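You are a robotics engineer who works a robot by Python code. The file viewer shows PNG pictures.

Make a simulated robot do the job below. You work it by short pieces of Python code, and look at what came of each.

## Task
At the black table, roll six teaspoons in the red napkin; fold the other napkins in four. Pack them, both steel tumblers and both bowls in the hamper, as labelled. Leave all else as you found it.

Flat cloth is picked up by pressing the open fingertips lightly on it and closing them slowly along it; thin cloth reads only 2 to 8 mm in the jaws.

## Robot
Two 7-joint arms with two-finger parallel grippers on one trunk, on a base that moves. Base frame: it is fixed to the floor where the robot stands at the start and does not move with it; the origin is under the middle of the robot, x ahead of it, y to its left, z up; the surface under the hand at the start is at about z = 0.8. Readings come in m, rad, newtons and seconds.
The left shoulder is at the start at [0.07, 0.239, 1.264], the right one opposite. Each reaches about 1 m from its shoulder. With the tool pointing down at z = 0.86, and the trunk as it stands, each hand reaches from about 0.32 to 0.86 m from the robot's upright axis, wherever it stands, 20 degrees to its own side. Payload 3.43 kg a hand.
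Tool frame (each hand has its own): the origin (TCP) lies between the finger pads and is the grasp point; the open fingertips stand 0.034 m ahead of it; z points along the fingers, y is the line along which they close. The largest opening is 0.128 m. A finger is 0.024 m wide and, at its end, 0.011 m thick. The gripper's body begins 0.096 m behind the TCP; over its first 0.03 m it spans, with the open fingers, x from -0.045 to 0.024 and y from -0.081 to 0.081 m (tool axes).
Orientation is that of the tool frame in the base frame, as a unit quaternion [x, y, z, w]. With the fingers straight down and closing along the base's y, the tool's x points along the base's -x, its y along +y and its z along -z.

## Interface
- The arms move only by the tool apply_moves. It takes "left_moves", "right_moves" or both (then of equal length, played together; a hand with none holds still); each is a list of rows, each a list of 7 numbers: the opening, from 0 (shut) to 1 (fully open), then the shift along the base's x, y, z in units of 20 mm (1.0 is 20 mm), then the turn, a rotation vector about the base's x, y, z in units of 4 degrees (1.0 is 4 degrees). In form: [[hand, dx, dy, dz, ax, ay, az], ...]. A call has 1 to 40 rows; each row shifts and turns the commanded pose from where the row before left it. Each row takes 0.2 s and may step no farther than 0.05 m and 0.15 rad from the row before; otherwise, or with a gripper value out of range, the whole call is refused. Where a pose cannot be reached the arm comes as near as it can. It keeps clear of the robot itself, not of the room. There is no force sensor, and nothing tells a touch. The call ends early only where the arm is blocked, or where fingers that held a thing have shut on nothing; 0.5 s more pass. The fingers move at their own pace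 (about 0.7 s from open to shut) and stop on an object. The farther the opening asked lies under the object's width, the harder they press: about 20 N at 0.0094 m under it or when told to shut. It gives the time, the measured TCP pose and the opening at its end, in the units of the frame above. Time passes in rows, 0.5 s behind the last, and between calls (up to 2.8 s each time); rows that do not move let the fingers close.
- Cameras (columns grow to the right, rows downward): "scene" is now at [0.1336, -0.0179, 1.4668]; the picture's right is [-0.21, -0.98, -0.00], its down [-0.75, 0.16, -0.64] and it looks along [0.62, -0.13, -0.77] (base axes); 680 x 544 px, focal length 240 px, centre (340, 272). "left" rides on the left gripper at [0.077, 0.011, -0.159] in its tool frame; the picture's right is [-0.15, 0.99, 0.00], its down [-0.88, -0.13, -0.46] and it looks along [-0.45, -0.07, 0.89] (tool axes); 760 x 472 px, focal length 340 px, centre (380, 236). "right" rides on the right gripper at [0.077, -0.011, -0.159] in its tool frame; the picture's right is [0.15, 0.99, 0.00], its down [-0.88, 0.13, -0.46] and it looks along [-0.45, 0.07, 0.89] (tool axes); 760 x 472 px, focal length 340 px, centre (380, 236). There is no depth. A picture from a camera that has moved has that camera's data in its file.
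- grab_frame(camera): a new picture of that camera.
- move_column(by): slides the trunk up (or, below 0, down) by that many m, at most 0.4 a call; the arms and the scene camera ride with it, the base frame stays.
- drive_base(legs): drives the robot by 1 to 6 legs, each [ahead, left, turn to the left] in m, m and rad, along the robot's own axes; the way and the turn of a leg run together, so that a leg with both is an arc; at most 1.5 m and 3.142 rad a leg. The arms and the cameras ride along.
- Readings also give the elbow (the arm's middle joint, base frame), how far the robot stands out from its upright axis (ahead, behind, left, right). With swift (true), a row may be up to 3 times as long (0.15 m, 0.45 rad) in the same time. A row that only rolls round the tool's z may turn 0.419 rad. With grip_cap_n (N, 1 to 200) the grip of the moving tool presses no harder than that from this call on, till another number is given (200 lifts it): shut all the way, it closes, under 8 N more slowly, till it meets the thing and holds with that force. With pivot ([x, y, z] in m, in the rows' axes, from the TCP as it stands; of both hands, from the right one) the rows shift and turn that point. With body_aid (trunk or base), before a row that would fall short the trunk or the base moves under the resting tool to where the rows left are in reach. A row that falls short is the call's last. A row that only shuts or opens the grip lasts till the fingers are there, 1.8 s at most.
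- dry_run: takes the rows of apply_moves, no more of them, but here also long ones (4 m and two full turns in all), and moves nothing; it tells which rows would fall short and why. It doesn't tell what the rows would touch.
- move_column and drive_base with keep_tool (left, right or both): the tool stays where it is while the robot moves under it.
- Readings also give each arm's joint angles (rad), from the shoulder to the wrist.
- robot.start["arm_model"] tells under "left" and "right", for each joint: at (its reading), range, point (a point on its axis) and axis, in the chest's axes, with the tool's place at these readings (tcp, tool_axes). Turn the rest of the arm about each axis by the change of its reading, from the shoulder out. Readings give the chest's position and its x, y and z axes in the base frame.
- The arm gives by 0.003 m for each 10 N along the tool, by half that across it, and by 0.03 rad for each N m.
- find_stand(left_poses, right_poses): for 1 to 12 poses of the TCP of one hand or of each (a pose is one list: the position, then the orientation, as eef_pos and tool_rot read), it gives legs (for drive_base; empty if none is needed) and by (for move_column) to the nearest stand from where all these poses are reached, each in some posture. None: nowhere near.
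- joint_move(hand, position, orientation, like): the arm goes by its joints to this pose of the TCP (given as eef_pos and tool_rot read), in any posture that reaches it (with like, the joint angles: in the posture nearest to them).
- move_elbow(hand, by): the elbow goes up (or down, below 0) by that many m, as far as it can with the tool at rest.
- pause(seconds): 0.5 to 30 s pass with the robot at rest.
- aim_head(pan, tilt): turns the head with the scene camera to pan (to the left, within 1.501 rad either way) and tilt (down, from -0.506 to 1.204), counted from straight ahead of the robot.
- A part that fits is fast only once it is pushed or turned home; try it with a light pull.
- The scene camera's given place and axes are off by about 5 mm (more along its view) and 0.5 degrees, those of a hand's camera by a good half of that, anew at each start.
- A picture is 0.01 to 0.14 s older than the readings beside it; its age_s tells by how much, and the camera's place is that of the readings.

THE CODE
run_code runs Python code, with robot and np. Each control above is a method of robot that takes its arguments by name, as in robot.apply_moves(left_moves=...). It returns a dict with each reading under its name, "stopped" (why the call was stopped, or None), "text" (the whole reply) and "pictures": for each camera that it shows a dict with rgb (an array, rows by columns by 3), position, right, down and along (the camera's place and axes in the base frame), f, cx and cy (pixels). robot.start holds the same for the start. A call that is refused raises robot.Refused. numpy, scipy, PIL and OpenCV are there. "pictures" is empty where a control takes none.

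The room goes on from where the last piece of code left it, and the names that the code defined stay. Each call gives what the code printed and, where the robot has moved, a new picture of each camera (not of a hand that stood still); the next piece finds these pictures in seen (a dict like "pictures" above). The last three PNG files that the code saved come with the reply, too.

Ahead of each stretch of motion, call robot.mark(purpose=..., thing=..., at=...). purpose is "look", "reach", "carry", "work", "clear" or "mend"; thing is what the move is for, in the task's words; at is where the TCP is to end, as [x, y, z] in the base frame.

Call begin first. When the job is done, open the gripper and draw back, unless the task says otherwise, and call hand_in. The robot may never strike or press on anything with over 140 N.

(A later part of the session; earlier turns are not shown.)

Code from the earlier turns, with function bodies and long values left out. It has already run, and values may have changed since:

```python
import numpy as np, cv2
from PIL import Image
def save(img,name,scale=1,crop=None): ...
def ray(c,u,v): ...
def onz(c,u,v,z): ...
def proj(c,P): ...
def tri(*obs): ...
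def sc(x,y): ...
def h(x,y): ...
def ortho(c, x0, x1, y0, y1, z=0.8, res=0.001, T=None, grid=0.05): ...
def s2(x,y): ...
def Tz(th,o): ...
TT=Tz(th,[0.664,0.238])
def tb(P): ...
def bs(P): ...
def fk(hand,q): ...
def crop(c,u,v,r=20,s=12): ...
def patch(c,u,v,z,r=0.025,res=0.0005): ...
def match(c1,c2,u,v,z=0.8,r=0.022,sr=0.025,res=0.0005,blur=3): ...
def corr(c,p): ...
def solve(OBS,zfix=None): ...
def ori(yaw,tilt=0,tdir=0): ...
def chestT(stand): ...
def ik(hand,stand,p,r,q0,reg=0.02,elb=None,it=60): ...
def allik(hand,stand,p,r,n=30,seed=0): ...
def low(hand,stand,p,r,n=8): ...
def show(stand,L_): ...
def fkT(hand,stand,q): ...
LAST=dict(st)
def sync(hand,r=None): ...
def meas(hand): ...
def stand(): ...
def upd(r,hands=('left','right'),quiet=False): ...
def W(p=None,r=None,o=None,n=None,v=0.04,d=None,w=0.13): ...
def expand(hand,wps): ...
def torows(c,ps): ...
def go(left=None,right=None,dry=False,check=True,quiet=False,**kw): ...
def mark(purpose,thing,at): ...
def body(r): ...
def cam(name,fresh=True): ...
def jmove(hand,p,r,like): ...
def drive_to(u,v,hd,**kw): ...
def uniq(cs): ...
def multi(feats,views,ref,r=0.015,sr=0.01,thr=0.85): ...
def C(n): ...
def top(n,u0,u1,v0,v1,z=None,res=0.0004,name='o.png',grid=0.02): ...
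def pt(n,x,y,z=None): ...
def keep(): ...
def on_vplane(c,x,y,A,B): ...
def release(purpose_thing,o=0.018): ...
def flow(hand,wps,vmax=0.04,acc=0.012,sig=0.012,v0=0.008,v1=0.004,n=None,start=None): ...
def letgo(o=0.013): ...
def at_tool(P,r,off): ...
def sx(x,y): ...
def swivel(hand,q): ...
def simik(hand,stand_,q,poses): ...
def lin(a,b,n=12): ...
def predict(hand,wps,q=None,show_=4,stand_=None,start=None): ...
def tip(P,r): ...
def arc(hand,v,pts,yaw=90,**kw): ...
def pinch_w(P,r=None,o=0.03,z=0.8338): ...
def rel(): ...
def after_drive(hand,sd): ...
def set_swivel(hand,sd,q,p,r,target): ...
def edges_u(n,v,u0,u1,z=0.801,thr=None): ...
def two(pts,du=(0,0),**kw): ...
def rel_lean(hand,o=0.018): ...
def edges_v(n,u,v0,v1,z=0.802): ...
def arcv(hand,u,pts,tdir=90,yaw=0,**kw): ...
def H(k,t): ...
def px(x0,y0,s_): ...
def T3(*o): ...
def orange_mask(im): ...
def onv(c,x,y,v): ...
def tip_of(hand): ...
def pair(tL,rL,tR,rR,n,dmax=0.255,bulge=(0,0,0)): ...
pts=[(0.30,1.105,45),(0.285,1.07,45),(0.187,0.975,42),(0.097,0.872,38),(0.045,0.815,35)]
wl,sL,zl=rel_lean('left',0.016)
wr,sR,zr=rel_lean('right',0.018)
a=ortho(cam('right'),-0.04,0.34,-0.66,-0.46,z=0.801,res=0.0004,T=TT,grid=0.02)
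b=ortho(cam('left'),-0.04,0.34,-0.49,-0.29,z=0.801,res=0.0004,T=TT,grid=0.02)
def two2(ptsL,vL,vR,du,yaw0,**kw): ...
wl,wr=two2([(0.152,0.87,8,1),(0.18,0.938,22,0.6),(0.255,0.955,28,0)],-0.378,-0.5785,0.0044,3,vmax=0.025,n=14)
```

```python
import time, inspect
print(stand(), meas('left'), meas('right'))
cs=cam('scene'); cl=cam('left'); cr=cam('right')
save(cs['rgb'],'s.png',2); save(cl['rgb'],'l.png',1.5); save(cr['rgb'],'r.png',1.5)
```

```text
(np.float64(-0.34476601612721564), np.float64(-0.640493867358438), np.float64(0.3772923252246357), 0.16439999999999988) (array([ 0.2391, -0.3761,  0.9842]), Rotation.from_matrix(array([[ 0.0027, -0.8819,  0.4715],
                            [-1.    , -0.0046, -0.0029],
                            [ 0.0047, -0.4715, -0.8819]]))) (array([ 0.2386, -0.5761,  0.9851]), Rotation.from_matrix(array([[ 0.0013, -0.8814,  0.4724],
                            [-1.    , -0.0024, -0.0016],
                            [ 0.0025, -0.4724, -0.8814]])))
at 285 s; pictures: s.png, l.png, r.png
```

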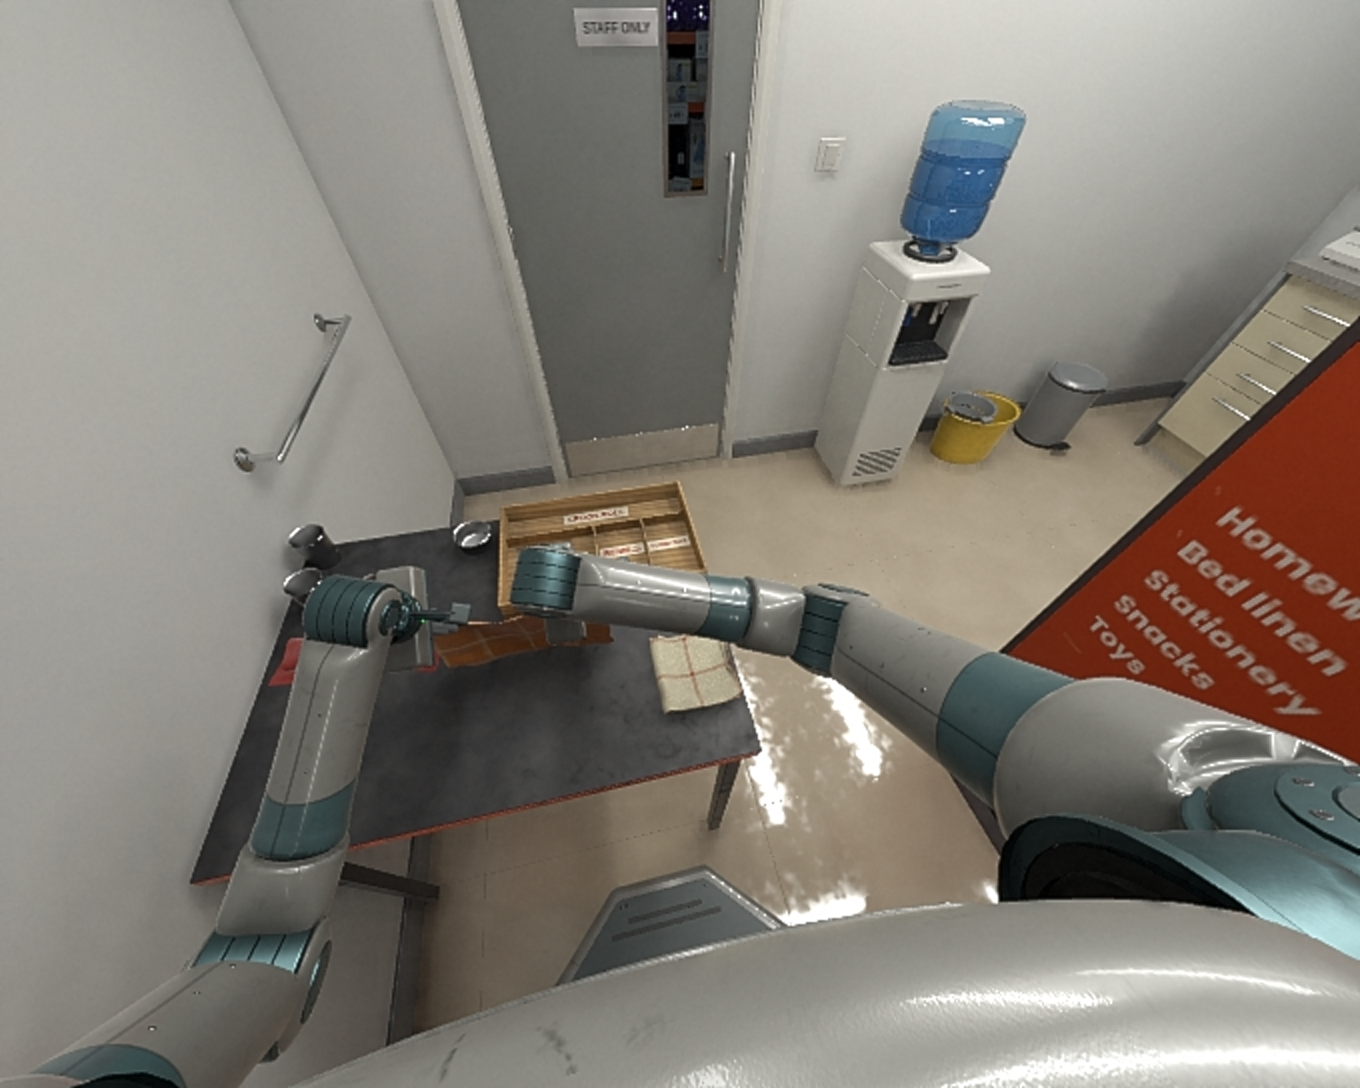

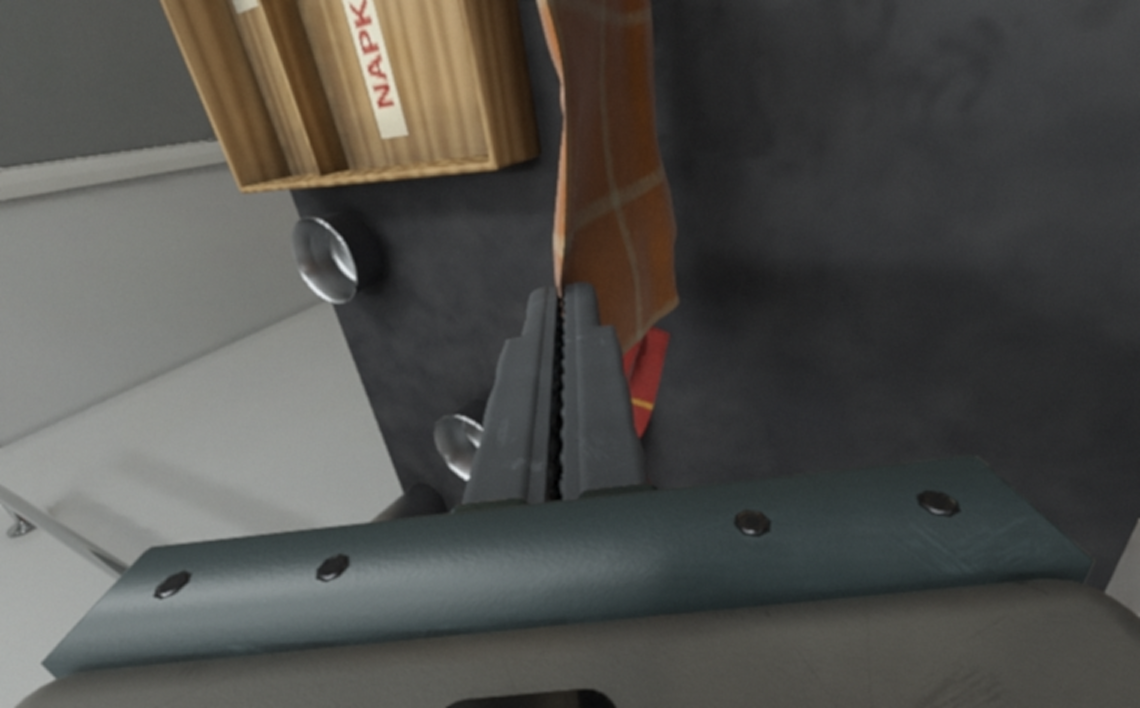

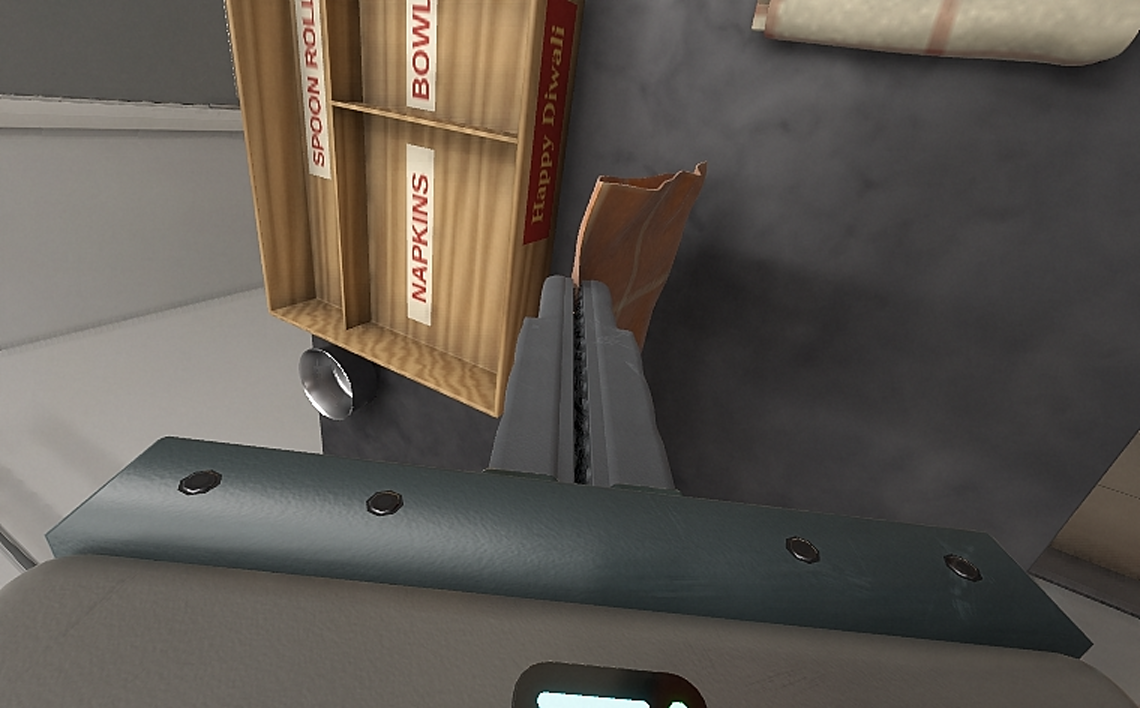

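```python
import linecache
ks=[k for k in linecache.cache if not k.endswith('.py')]
print(len(ks), ks[-5:])
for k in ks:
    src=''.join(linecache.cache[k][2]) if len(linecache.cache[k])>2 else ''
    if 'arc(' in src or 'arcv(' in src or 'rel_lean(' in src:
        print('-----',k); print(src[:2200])
save(cs['rgb'],'s.png',5,(130,260,390,400))
```

```text
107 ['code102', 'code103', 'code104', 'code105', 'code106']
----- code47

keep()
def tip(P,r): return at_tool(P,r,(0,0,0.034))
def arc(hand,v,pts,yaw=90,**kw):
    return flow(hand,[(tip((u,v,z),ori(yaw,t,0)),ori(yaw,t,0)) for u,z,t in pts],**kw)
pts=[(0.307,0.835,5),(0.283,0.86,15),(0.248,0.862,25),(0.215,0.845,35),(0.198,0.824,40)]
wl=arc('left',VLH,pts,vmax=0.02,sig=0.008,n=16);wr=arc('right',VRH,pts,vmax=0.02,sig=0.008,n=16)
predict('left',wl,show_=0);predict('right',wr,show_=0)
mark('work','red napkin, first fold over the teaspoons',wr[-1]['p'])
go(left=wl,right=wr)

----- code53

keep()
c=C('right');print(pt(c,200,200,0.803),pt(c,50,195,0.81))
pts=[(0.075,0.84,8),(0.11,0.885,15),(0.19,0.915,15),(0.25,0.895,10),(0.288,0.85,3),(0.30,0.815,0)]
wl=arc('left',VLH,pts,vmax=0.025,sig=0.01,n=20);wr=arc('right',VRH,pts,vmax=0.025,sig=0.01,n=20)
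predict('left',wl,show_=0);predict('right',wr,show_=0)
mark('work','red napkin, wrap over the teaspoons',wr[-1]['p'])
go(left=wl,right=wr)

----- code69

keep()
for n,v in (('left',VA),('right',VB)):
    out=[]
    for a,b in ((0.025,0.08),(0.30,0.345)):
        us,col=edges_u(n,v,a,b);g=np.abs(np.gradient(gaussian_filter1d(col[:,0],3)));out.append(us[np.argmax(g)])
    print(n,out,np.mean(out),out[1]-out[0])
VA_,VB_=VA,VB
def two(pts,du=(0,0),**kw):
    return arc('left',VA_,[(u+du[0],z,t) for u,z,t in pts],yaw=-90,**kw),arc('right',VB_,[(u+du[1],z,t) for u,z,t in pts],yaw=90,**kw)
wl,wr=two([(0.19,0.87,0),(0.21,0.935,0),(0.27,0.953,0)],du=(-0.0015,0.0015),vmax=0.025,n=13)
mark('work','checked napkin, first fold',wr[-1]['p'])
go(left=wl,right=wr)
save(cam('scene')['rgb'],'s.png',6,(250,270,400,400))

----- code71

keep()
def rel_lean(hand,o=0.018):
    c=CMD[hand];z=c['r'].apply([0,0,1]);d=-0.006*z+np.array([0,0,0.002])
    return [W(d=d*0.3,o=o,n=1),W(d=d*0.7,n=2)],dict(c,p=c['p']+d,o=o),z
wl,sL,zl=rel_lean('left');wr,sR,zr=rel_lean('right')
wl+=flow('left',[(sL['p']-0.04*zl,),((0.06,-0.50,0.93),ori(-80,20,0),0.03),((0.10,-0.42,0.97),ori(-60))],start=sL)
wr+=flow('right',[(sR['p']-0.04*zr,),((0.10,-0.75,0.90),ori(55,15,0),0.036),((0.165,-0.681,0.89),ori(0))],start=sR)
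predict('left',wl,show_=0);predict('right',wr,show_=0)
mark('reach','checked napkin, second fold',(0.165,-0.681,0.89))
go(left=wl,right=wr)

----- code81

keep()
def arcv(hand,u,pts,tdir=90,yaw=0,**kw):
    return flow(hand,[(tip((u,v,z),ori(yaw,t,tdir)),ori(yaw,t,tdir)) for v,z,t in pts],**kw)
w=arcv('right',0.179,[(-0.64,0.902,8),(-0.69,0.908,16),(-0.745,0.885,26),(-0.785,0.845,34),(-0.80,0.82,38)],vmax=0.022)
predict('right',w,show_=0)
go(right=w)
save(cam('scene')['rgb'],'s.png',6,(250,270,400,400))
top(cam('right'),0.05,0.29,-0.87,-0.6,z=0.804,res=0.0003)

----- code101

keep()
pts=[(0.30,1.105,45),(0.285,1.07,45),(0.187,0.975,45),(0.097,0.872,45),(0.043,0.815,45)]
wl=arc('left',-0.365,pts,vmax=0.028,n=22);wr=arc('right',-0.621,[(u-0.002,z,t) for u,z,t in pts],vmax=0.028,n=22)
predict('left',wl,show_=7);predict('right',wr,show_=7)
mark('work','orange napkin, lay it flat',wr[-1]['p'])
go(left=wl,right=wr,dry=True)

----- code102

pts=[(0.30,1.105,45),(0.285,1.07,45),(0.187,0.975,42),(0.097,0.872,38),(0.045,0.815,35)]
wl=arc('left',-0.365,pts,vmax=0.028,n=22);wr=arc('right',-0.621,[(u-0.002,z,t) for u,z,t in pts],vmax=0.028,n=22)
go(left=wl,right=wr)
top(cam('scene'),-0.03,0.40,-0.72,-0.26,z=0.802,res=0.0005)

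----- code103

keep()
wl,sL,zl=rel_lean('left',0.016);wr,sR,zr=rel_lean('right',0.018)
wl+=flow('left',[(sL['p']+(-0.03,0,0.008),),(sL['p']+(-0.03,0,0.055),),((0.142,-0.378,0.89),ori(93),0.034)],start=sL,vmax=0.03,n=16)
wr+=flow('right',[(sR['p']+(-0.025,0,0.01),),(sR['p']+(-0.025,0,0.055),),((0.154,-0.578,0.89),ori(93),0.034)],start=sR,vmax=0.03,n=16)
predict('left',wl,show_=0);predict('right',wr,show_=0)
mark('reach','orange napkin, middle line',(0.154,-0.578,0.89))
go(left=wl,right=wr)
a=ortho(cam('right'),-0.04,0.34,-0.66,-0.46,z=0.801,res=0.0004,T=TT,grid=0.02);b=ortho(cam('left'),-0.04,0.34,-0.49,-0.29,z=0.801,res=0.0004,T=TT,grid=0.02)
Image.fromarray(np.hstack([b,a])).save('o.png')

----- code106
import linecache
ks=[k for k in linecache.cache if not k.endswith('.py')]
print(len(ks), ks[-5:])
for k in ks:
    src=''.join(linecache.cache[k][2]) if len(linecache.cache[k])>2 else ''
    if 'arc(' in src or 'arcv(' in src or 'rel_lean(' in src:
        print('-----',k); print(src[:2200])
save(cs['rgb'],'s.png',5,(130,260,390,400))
at 285 s; pictures: s.png
```

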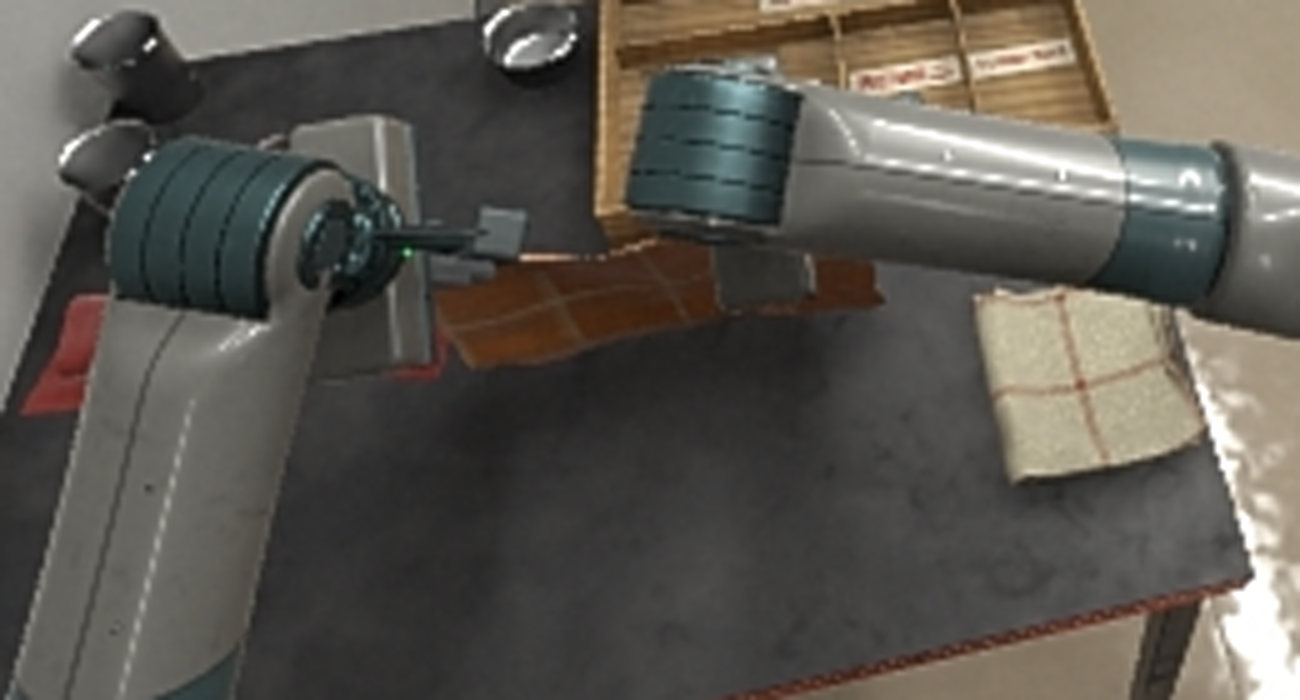

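```python
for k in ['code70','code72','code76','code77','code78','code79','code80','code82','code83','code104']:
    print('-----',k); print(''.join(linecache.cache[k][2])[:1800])
print(T3((cr,705/1.5,163/1.5),(cs,130+884/5,260+303/5)))
print(T3((cl,678/1.5,303/1.5),(cs,130+472/5,260+367/5)))
save(cr['rgb'],'r.png',6,(360,90,500,240))
```

```text
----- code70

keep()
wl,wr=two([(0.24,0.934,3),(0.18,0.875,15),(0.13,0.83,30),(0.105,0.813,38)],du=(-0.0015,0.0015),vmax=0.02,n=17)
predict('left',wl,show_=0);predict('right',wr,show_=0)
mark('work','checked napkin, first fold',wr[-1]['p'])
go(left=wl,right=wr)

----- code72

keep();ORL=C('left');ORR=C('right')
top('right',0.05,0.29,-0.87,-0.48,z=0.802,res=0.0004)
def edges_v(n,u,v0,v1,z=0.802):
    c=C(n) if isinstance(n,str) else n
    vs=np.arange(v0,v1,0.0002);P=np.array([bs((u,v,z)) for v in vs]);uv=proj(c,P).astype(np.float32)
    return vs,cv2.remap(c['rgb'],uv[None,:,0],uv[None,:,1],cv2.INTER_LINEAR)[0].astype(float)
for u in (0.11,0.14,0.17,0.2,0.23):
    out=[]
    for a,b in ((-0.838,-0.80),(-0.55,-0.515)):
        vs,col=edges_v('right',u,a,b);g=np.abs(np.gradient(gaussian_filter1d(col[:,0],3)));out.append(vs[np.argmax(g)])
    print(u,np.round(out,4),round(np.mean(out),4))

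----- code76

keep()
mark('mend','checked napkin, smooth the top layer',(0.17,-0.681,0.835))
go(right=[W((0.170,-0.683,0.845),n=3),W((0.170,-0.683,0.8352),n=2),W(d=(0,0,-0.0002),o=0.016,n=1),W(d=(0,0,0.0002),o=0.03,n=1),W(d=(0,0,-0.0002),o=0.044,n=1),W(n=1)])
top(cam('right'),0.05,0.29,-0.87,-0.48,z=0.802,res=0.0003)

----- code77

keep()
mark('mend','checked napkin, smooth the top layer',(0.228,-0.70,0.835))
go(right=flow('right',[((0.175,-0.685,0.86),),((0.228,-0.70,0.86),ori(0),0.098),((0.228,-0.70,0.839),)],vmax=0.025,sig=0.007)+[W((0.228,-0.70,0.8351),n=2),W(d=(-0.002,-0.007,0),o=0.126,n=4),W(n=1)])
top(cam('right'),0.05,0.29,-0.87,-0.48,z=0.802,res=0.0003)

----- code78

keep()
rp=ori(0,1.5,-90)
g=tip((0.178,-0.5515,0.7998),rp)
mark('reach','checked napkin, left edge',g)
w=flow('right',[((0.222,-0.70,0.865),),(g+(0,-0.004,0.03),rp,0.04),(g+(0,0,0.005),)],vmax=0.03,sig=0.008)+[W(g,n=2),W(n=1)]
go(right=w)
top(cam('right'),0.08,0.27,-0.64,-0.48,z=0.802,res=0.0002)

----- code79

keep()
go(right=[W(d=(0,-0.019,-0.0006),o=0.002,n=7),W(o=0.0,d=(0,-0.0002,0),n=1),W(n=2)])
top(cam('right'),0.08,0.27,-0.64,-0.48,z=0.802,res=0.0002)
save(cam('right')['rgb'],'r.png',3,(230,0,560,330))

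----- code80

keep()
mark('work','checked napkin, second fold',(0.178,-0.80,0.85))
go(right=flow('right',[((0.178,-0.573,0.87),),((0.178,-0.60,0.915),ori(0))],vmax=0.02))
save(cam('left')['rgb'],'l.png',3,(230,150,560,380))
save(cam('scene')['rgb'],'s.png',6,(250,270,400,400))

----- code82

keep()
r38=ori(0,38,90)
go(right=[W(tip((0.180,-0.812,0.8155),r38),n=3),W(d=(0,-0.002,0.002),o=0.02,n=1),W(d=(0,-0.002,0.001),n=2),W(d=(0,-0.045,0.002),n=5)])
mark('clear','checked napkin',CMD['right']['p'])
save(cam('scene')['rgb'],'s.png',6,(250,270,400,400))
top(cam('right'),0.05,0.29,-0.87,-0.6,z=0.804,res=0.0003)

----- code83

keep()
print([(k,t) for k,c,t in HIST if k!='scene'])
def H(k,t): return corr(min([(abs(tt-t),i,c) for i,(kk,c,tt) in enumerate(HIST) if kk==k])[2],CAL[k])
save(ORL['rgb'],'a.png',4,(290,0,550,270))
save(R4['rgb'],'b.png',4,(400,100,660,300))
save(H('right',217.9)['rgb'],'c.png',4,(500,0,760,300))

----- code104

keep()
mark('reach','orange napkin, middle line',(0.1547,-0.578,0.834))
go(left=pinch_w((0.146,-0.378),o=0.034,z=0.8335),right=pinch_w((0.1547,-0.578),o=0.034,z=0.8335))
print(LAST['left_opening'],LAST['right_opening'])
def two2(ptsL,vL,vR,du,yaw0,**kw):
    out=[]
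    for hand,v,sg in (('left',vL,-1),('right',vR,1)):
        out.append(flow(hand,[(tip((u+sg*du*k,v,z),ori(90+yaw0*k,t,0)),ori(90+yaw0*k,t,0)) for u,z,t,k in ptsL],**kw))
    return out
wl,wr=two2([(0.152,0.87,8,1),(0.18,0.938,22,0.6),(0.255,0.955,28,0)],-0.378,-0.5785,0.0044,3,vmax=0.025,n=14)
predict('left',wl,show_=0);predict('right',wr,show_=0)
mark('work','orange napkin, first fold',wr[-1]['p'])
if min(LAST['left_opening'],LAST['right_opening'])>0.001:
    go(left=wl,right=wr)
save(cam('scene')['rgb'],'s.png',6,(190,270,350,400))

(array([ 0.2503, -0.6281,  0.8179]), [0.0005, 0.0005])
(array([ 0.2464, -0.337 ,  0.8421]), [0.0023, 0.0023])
at 285 s; pictures: r.png
```

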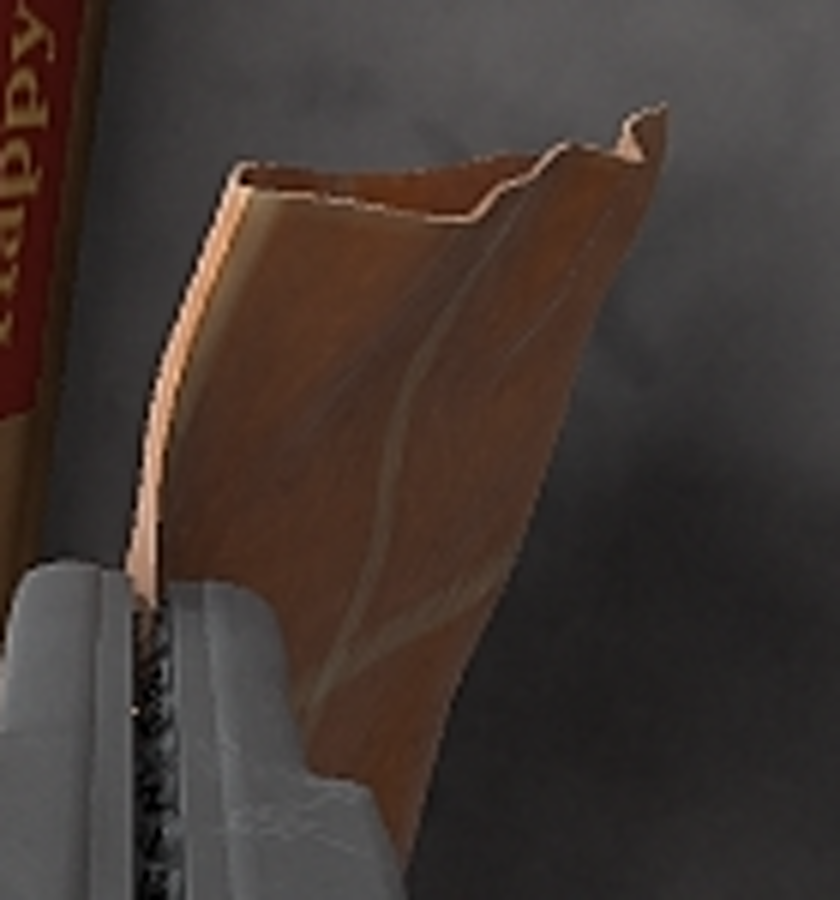

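```python
keep()
def lay2(pts,vL,vR,**kw):
    out=[]
    for hand,v in (('left',vL),('right',vR)):
        out.append(flow(hand,[(tip((u,v+dv,z),ori(90,t,0)),ori(90,t,0)) for u,dv,z,t in pts],**kw))
    return out
wl,wr=lay2([(0.238,0.018,0.944,28),(0.22,0.02,0.922,28),(0.172,0.02,0.872,31),(0.125,0.02,0.83,35),(0.098,0.02,0.813,38)],-0.378,-0.5785,vmax=0.02,sig=0.008,n=17)
predict('left',wl,show_=0);predict('right',wr,show_=0)
mark('work','orange napkin, first fold',wr[-1]['p'])
go(left=wl,right=wr)
a=ortho(cam('right'),0.04,0.32,-0.70,-0.46,z=0.802,res=0.0004,T=TT,grid=0.02);b=ortho(cam('left'),0.04,0.32,-0.50,-0.28,z=0.802,res=0.0004,T=TT,grid=0.02)
Image.fromarray(np.hstack([b,a])).save('o.png')
save(cam('scene')['rgb'],'s.png',5,(130,260,390,400))
```

```text
left rows 17 max elbow v -0.254, min elbow z 1.025, max wrist v -0.358, min j6 -1.67, max err 0.000
right rows 17 max elbow v -0.883, min elbow z 1.044, max wrist v -0.558, min j6 -1.71, max err 0.000
289.3 left p [ 0.0772 -0.356   0.8386] err mm [ 0.1  2.  -1.2] deg [-0.3 -0.1  0. ] open 0.0019 elb [-0.39 -0.26  1.04] q [-0.37  0.35 -0.18  2.06  0.03 -0.99  1.94]
289.3 right p [ 0.0762 -0.557   0.8403] err mm [-0.8  1.5  0.5] deg [-0.1  0.2  0. ] open 0.0019 elb [-0.08 -0.9   1.04] q [ 0.46  0.11 -1.56  1.72 -0.2  -1.61 -0.01]
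at 289 s; pictures: scene, right, left, o.png, s.png
```

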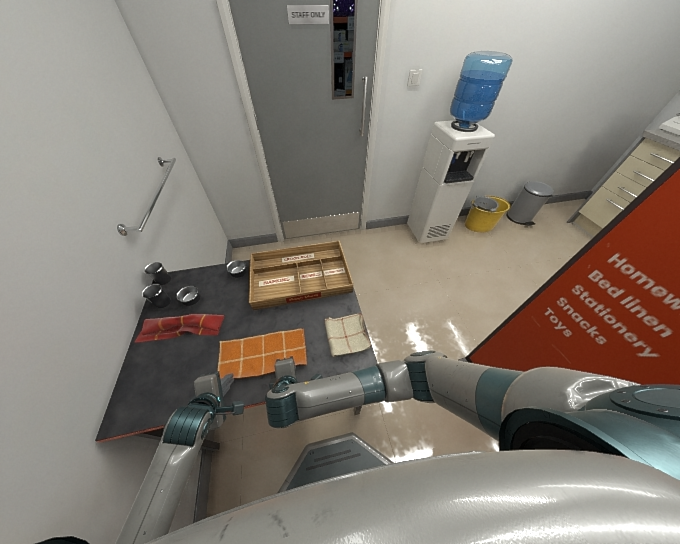

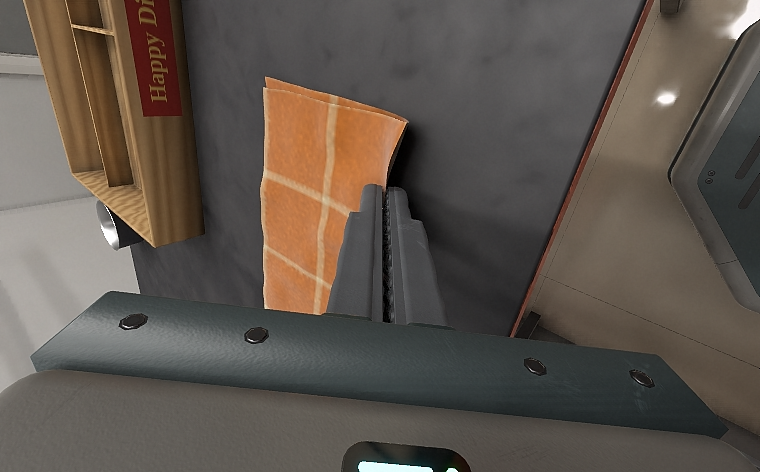

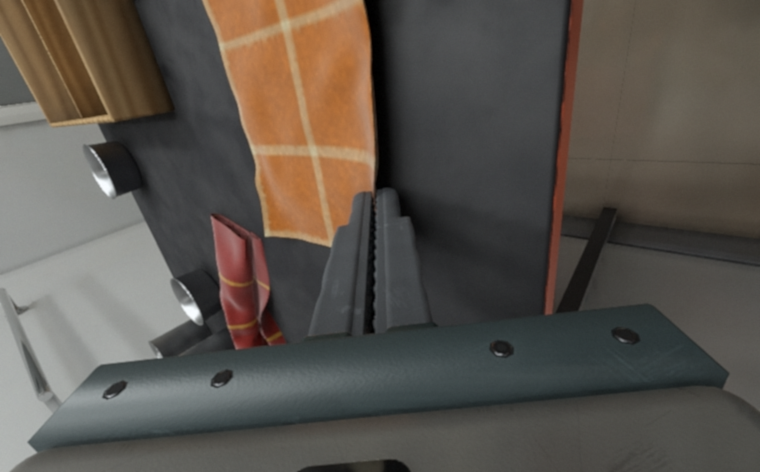

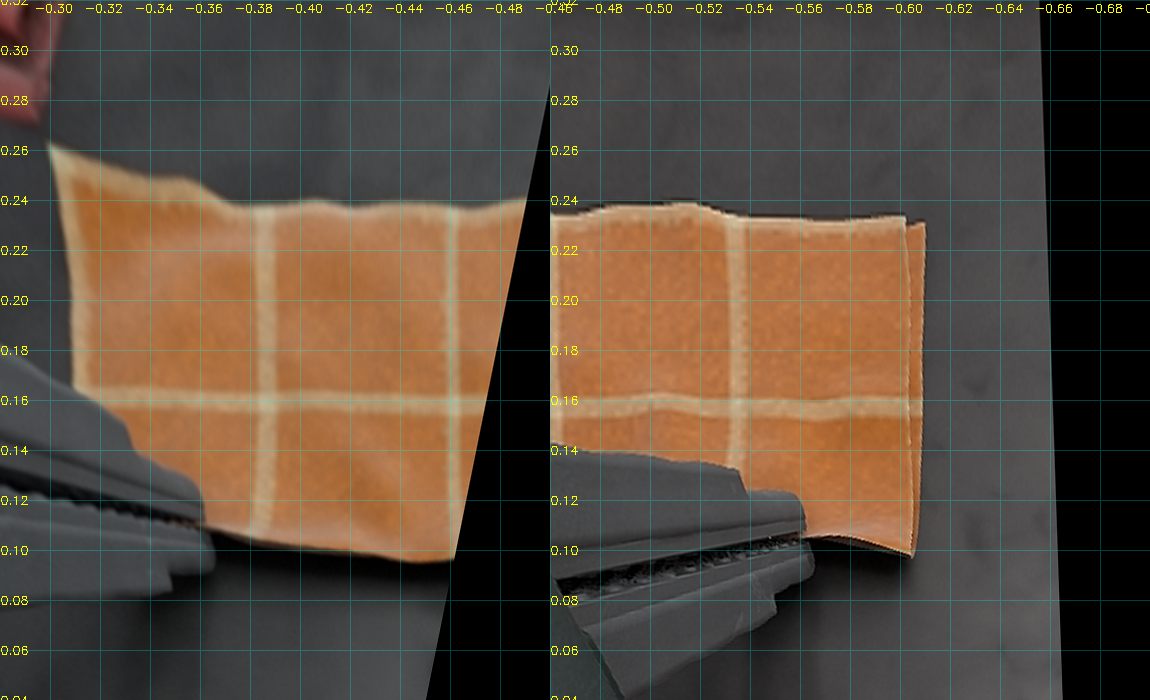

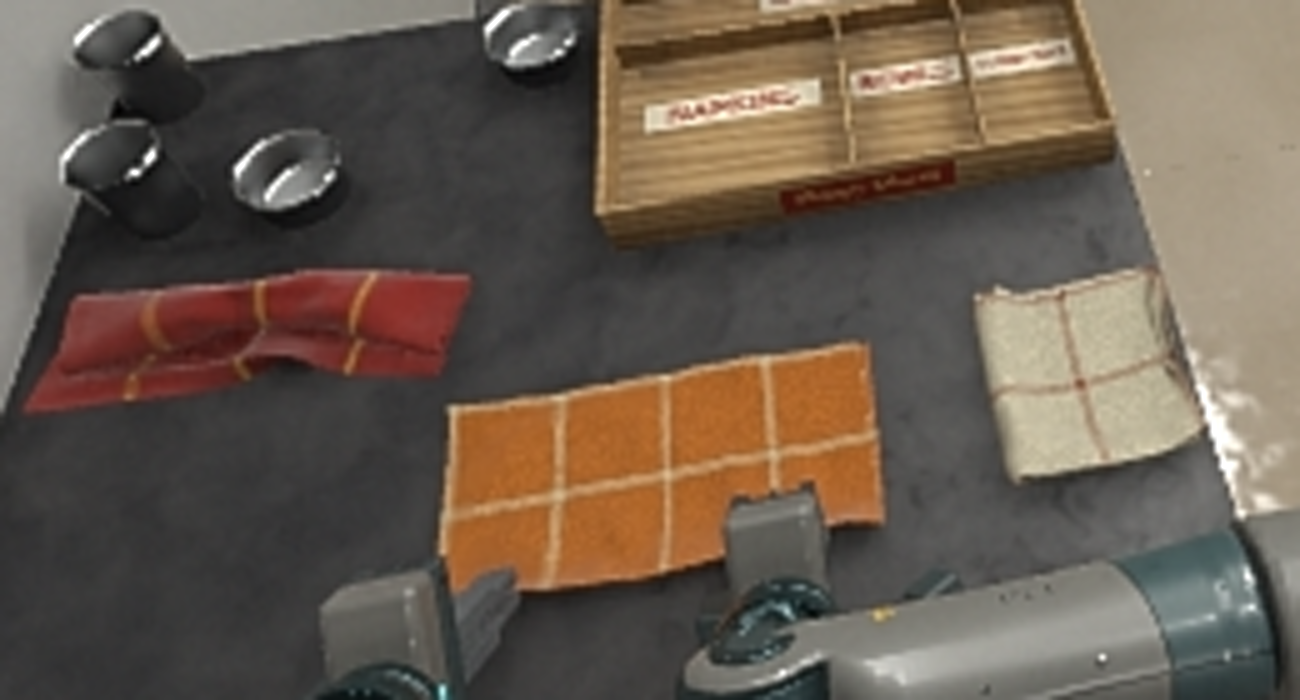

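```python
keep()
wl,sL,zl=rel_lean('left');wr,sR,zr=rel_lean('right')
rp=ori(0,1.5,90)
g=tip((0.165,-0.326,0.7998),rp)
wl+=flow('left',[(sL['p']-0.035*zl,),((0.09,-0.345,0.90),ori(60,15,0),0.03),(g+(0,0,0.05),rp,0.04)],start=sL)
wr+=flow('right',[(sR['p']-0.035*zr,),((0.06,-0.70,0.92),ori(60,20,0),0.03),((0.13,-0.97,0.97),ori(10,0,0),0.04)],start=sR)
q,st=predict('left',wl,show_=0);predict('right',wr,show_=5)
for ln in (38,30):
    w=flow('left',[(g,),((0.165,-0.345,0.87),),((0.165,-0.375,0.915),ori(0))]+[(tip((0.165,v,z),ori(0,t*ln/38,90)),ori(0,t*ln/38,90)) for v,z,t in [(-0.42,0.902,8),(-0.47,0.908,16),(-0.525,0.885,26),(-0.565,0.845,34),(-0.585,0.816,38),(-0.635,0.82,38)]],start=st)
    predict('left',w,q=q,start=st,show_=4)
```

```text
left rows 21 max elbow v -0.141, min elbow z 1.040, max wrist v -0.330, min j6 -1.65, max err 0.000
0 [ 0.076 -0.558  0.842] q [ 0.46  0.12 -1.56  1.72 -0.2  -1.61 -0.01] e0.000 elb [-0.08 -0.9   1.04] wr [-0.07 -0.56  1.03]
5 [ 0.053 -0.577  0.88 ] q [ 0.44  0.15 -1.52  1.9  -0.18 -1.75 -0.  ] e0.000 elb [-0.09 -0.91  1.04] wr [-0.08 -0.58  1.07]
10 [ 0.067 -0.728  0.925] q [ 0.33  0.42 -1.06  2.2   0.22 -1.84  0.2 ] e0.000 elb [-0.12 -1.03  1.05] wr [-0.01 -0.72  1.15]
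15 [ 0.113 -0.905  0.958] q [ 0.28  0.63 -0.56  2.13  0.66 -1.9   0.41] e0.000 elb [-0.14 -1.12  1.1 ] wr [ 0.09 -0.9   1.19]
19 [ 0.13 -0.97  0.97] q [ 0.28  0.69 -0.4   2.03  0.8  -1.92  0.46] e0.000 elb [-0.15 -1.14  1.11] wr [ 0.13 -0.97  1.21]
right rows 20 max elbow v -0.896, min elbow z 1.042, max wrist v -0.558, min j6 -1.92, max err 0.000
0 [ 0.165 -0.327  0.87 ] q [ 0.39  0.68 -0.72  1.74  0.74 -1.62  0.65] e0.000 elb [-0.12 -0.15  1.12] wr [ 0.17 -0.33  1.11]
4 [ 0.165 -0.355  0.885] q [ 0.41  0.65 -0.72  1.78  0.74 -1.67  0.69] e0.000 elb [-0.11 -0.16  1.11] wr [ 0.17 -0.36  1.12]
8 [ 0.165 -0.479  0.938] q [ 0.68  0.41 -1.09  1.8   0.66 -2.01  1.06] e0.000 elb [-0.01 -0.26  1.12] wr [ 0.16 -0.54  1.17]
12 [ 0.165 -0.595  0.858] q [ 0.81  0.   -1.51  1.21  0.64 -1.97  1.24] e0.000 elb [ 0.04 -0.43  1.14] wr [ 0.16 -0.73  1.05]
16 [ 0.165 -0.656  0.847] q [ 0.81 -0.19 -1.54  0.94  0.62 -1.92  1.2 ] e0.000 elb [ 0.03 -0.51  1.15] wr [ 0.16 -0.8   1.03]
left rows 17 max elbow v -0.148, min elbow z 1.103, max wrist v -0.333, min j6 -2.01, max err 0.000
0 [ 0.165 -0.327  0.87 ] q [ 0.39  0.68 -0.72  1.74  0.74 -1.62  0.65] e0.000 elb [-0.12 -0.15  1.12] wr [ 0.17 -0.33  1.11]
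4 [ 0.165 -0.354  0.884] q [ 0.41  0.65 -0.73  1.78  0.74 -1.67  0.69] e0.000 elb [-0.11 -0.16  1.11] wr [ 0.17 -0.36  1.12]
8 [ 0.165 -0.477  0.939] q [ 0.61  0.41 -0.97  1.83  0.62 -2.01  0.99] e0.000 elb [-0.03 -0.26  1.11] wr [ 0.17 -0.53  1.17]
12 [ 0.165 -0.592  0.86 ] q [ 0.73  0.07 -1.34  1.34  0.54 -1.96  1.16] e0.000 elb [ 0.02 -0.4   1.12] wr [ 0.16 -0.7   1.07]
16 [ 0.165 -0.652  0.849] q [ 0.74 -0.09 -1.37  1.12  0.52 -1.92  1.16] e0.000 elb [ 0.02 -0.47  1.12] wr [ 0.16 -0.77  1.05]
left rows 17 max elbow v -0.148, min elbow z 1.103, max wrist v -0.333, min j6 -2.01, max err 0.000
at 289 s; pictures: none, as the robot has not moved
```

```python
wl,sL,zl=rel_lean('left');wr,sR,zr=rel_lean('right')
rp=ori(0,1.5,90)
g=tip((0.165,-0.33,0.7998),rp)
wl+=flow('left',[(sL['p']-0.035*zl,),((0.09,-0.35,0.895),ori(60,18,0),0.03),(g+(0,0,0.045),rp,0.04)],start=sL)
wr+=flow('right',[(sR['p']-0.035*zr,),((0.03,-0.70,0.92),ori(70,30,0),0.03),((0.01,-0.92,0.96),ori(40,20,0),0.04)],start=sR)
predict('left',wl,show_=0);predict('right',wr,show_=0)
mark('reach','orange napkin, left edge for the second fold',g)
go(left=wl,right=wr)
top(cam('left'),0.05,0.30,-0.66,-0.24,z=0.802,res=0.0003)
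save(cam('scene')['rgb'],'s.png',5,(130,260,390,400))
```

```text
left rows 21 max elbow v -0.142, min elbow z 1.040, max wrist v -0.333, min j6 -1.64, max err 0.000
right rows 17 max elbow v -0.896, min elbow z 1.042, max wrist v -0.558, min j6 -1.80, max err 0.000
294.8 left p [ 0.1648 -0.3292  0.8781] err mm [-0.2  1.7 -0.7] deg [-0.2  0.   0.3] open 0.0387 elb [-0.12 -0.15  1.12] q [ 0.4   0.68 -0.7   1.75  0.75 -1.64  0.65]
294.8 right p [ 0.0096 -0.9185  0.961 ] err mm [-0.4  1.5  1. ] deg [0.  0.1 0.2] open 0.0397 elb [-0.21 -1.23  1.18] q [ 0.16  1.   -0.92  2.49  0.35 -1.52  0.51]
at 295 s; pictures: scene, right, left, o.png, s.png
```

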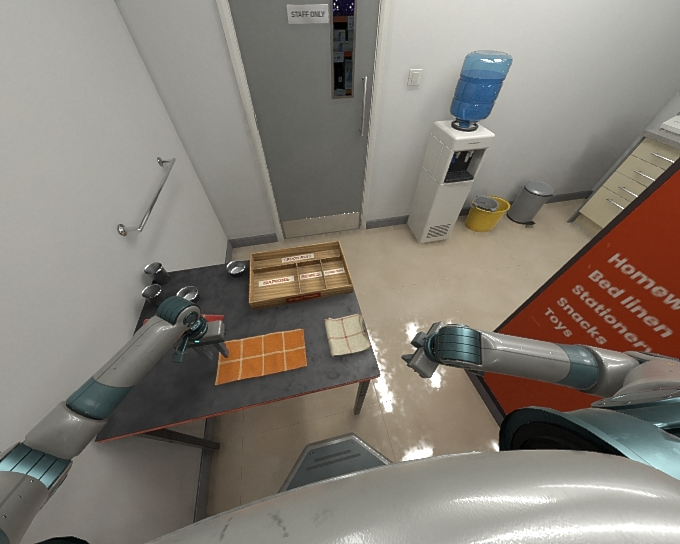

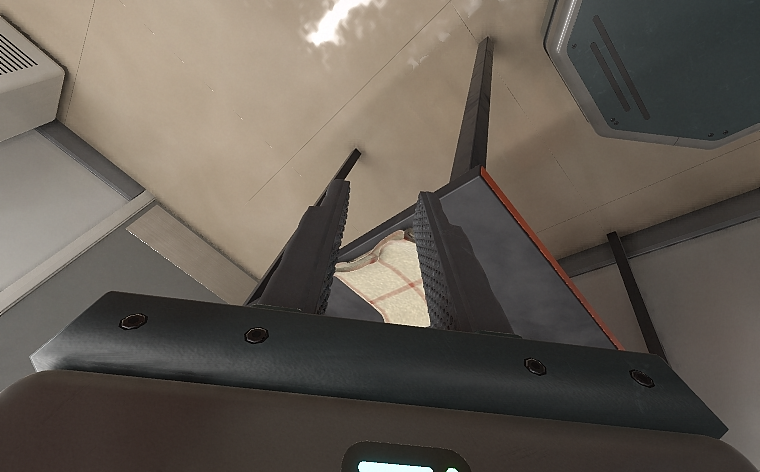

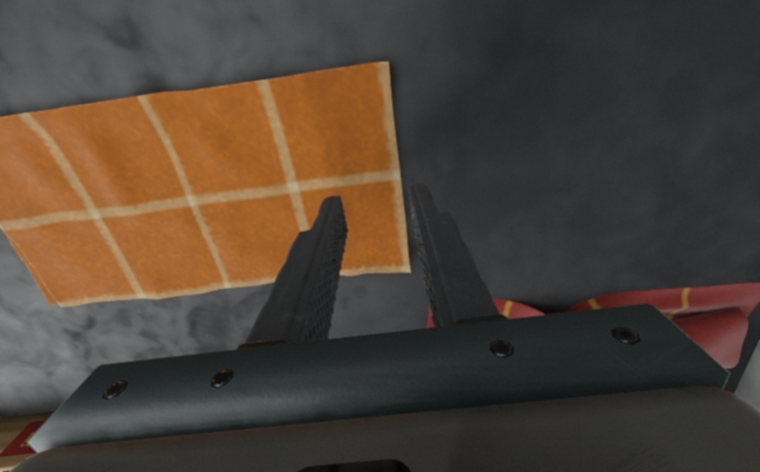

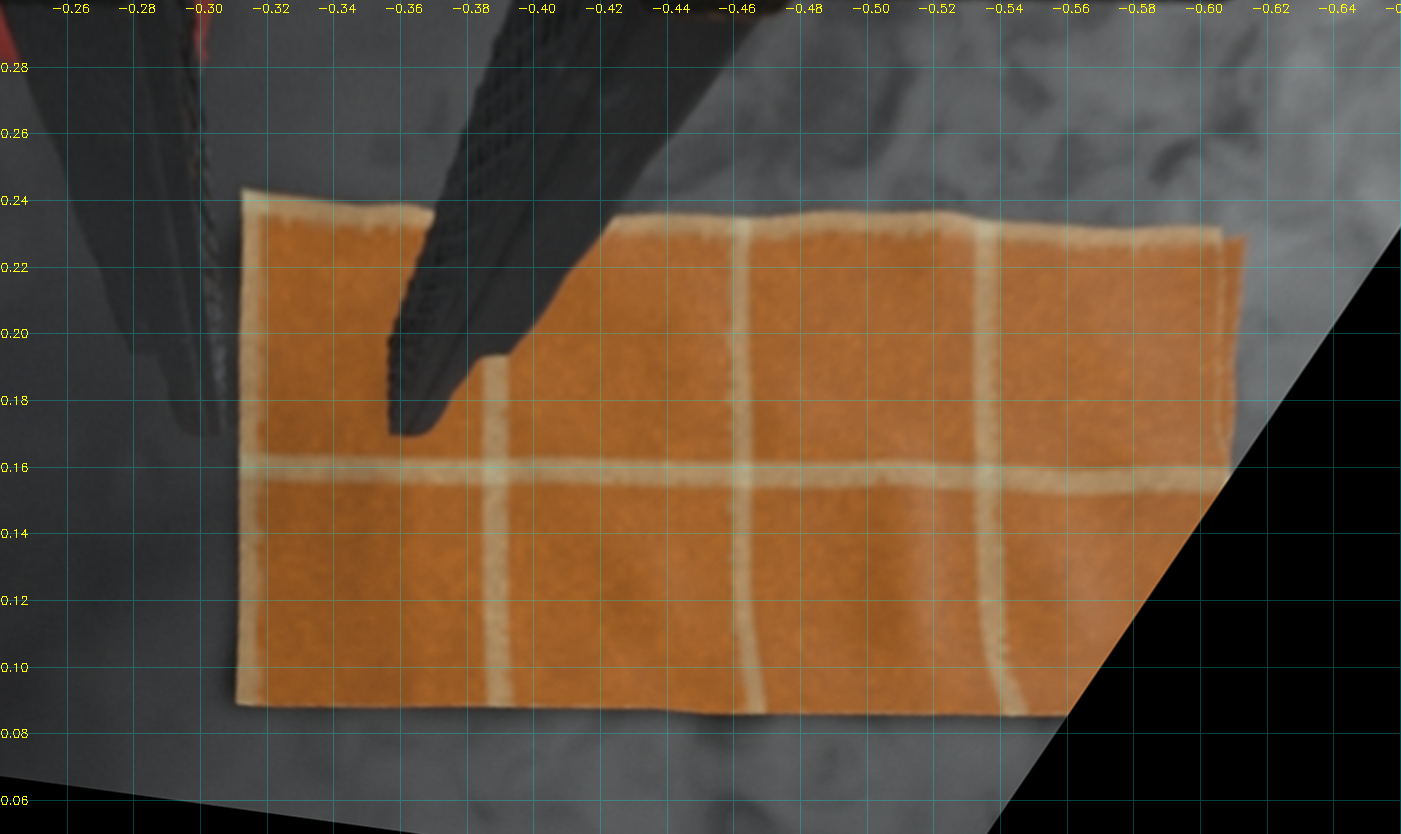

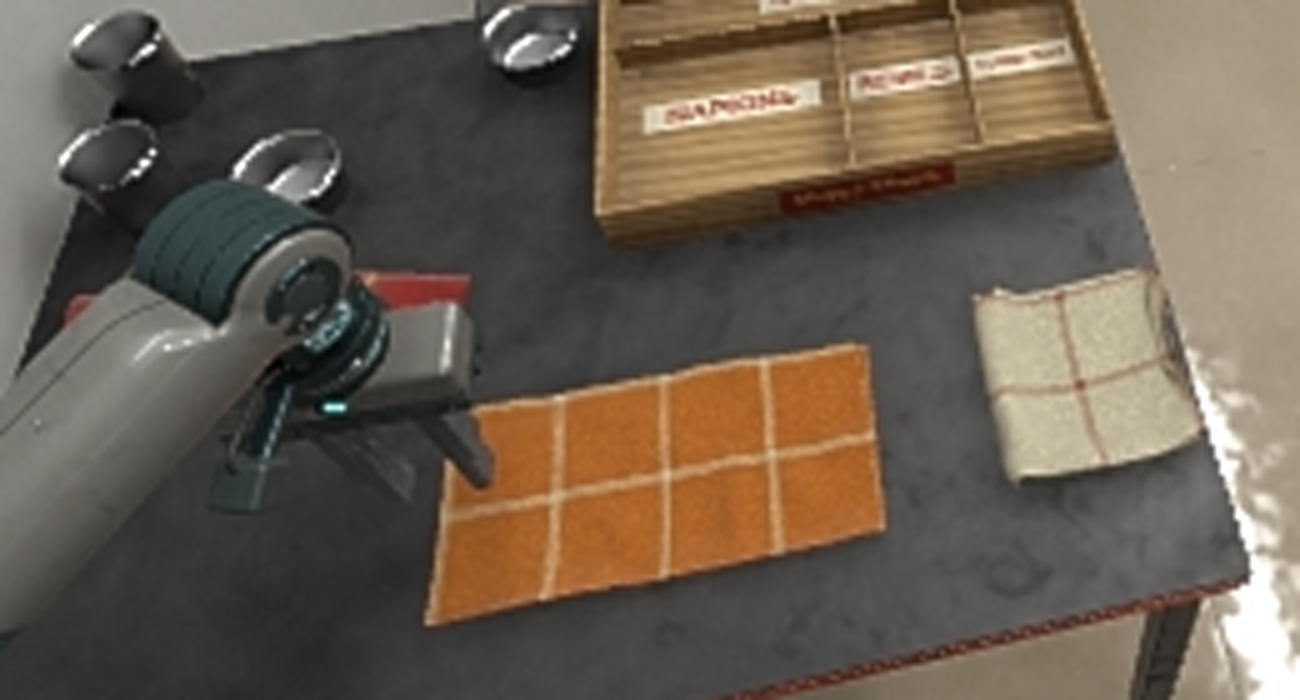

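```python
keep()
rp=ori(0,1.5,-90)
g=tip((0.163,-0.3290,0.7998),rp)
go(left=[W(g+(0,0,0.02),rp,0.04,n=2),W(g+(0,0,0.005),n=2),W(g,n=2),W(n=1),W(d=(0,-0.019,-0.0006),o=0.002,n=7),W(o=0.0,d=(0,-0.0002,0),n=1),W(n=2)])
top(cam('left'),0.07,0.26,-0.43,-0.27,z=0.802,res=0.0002)
save(cam('left')['rgb'],'l.png',3,(200,0,560,330))
```

```text
298.3 left p [ 0.1637 -0.3447  0.8357] err mm [0.7 2.6 2.5] deg [-0.1  0.   0.5] open 0.0025 elb [-0.13 -0.16  1.1 ] q [ 0.37  0.63 -0.71  1.66  0.73 -1.53  0.61]
at 298 s; pictures: scene, left, o.png, l.png
```

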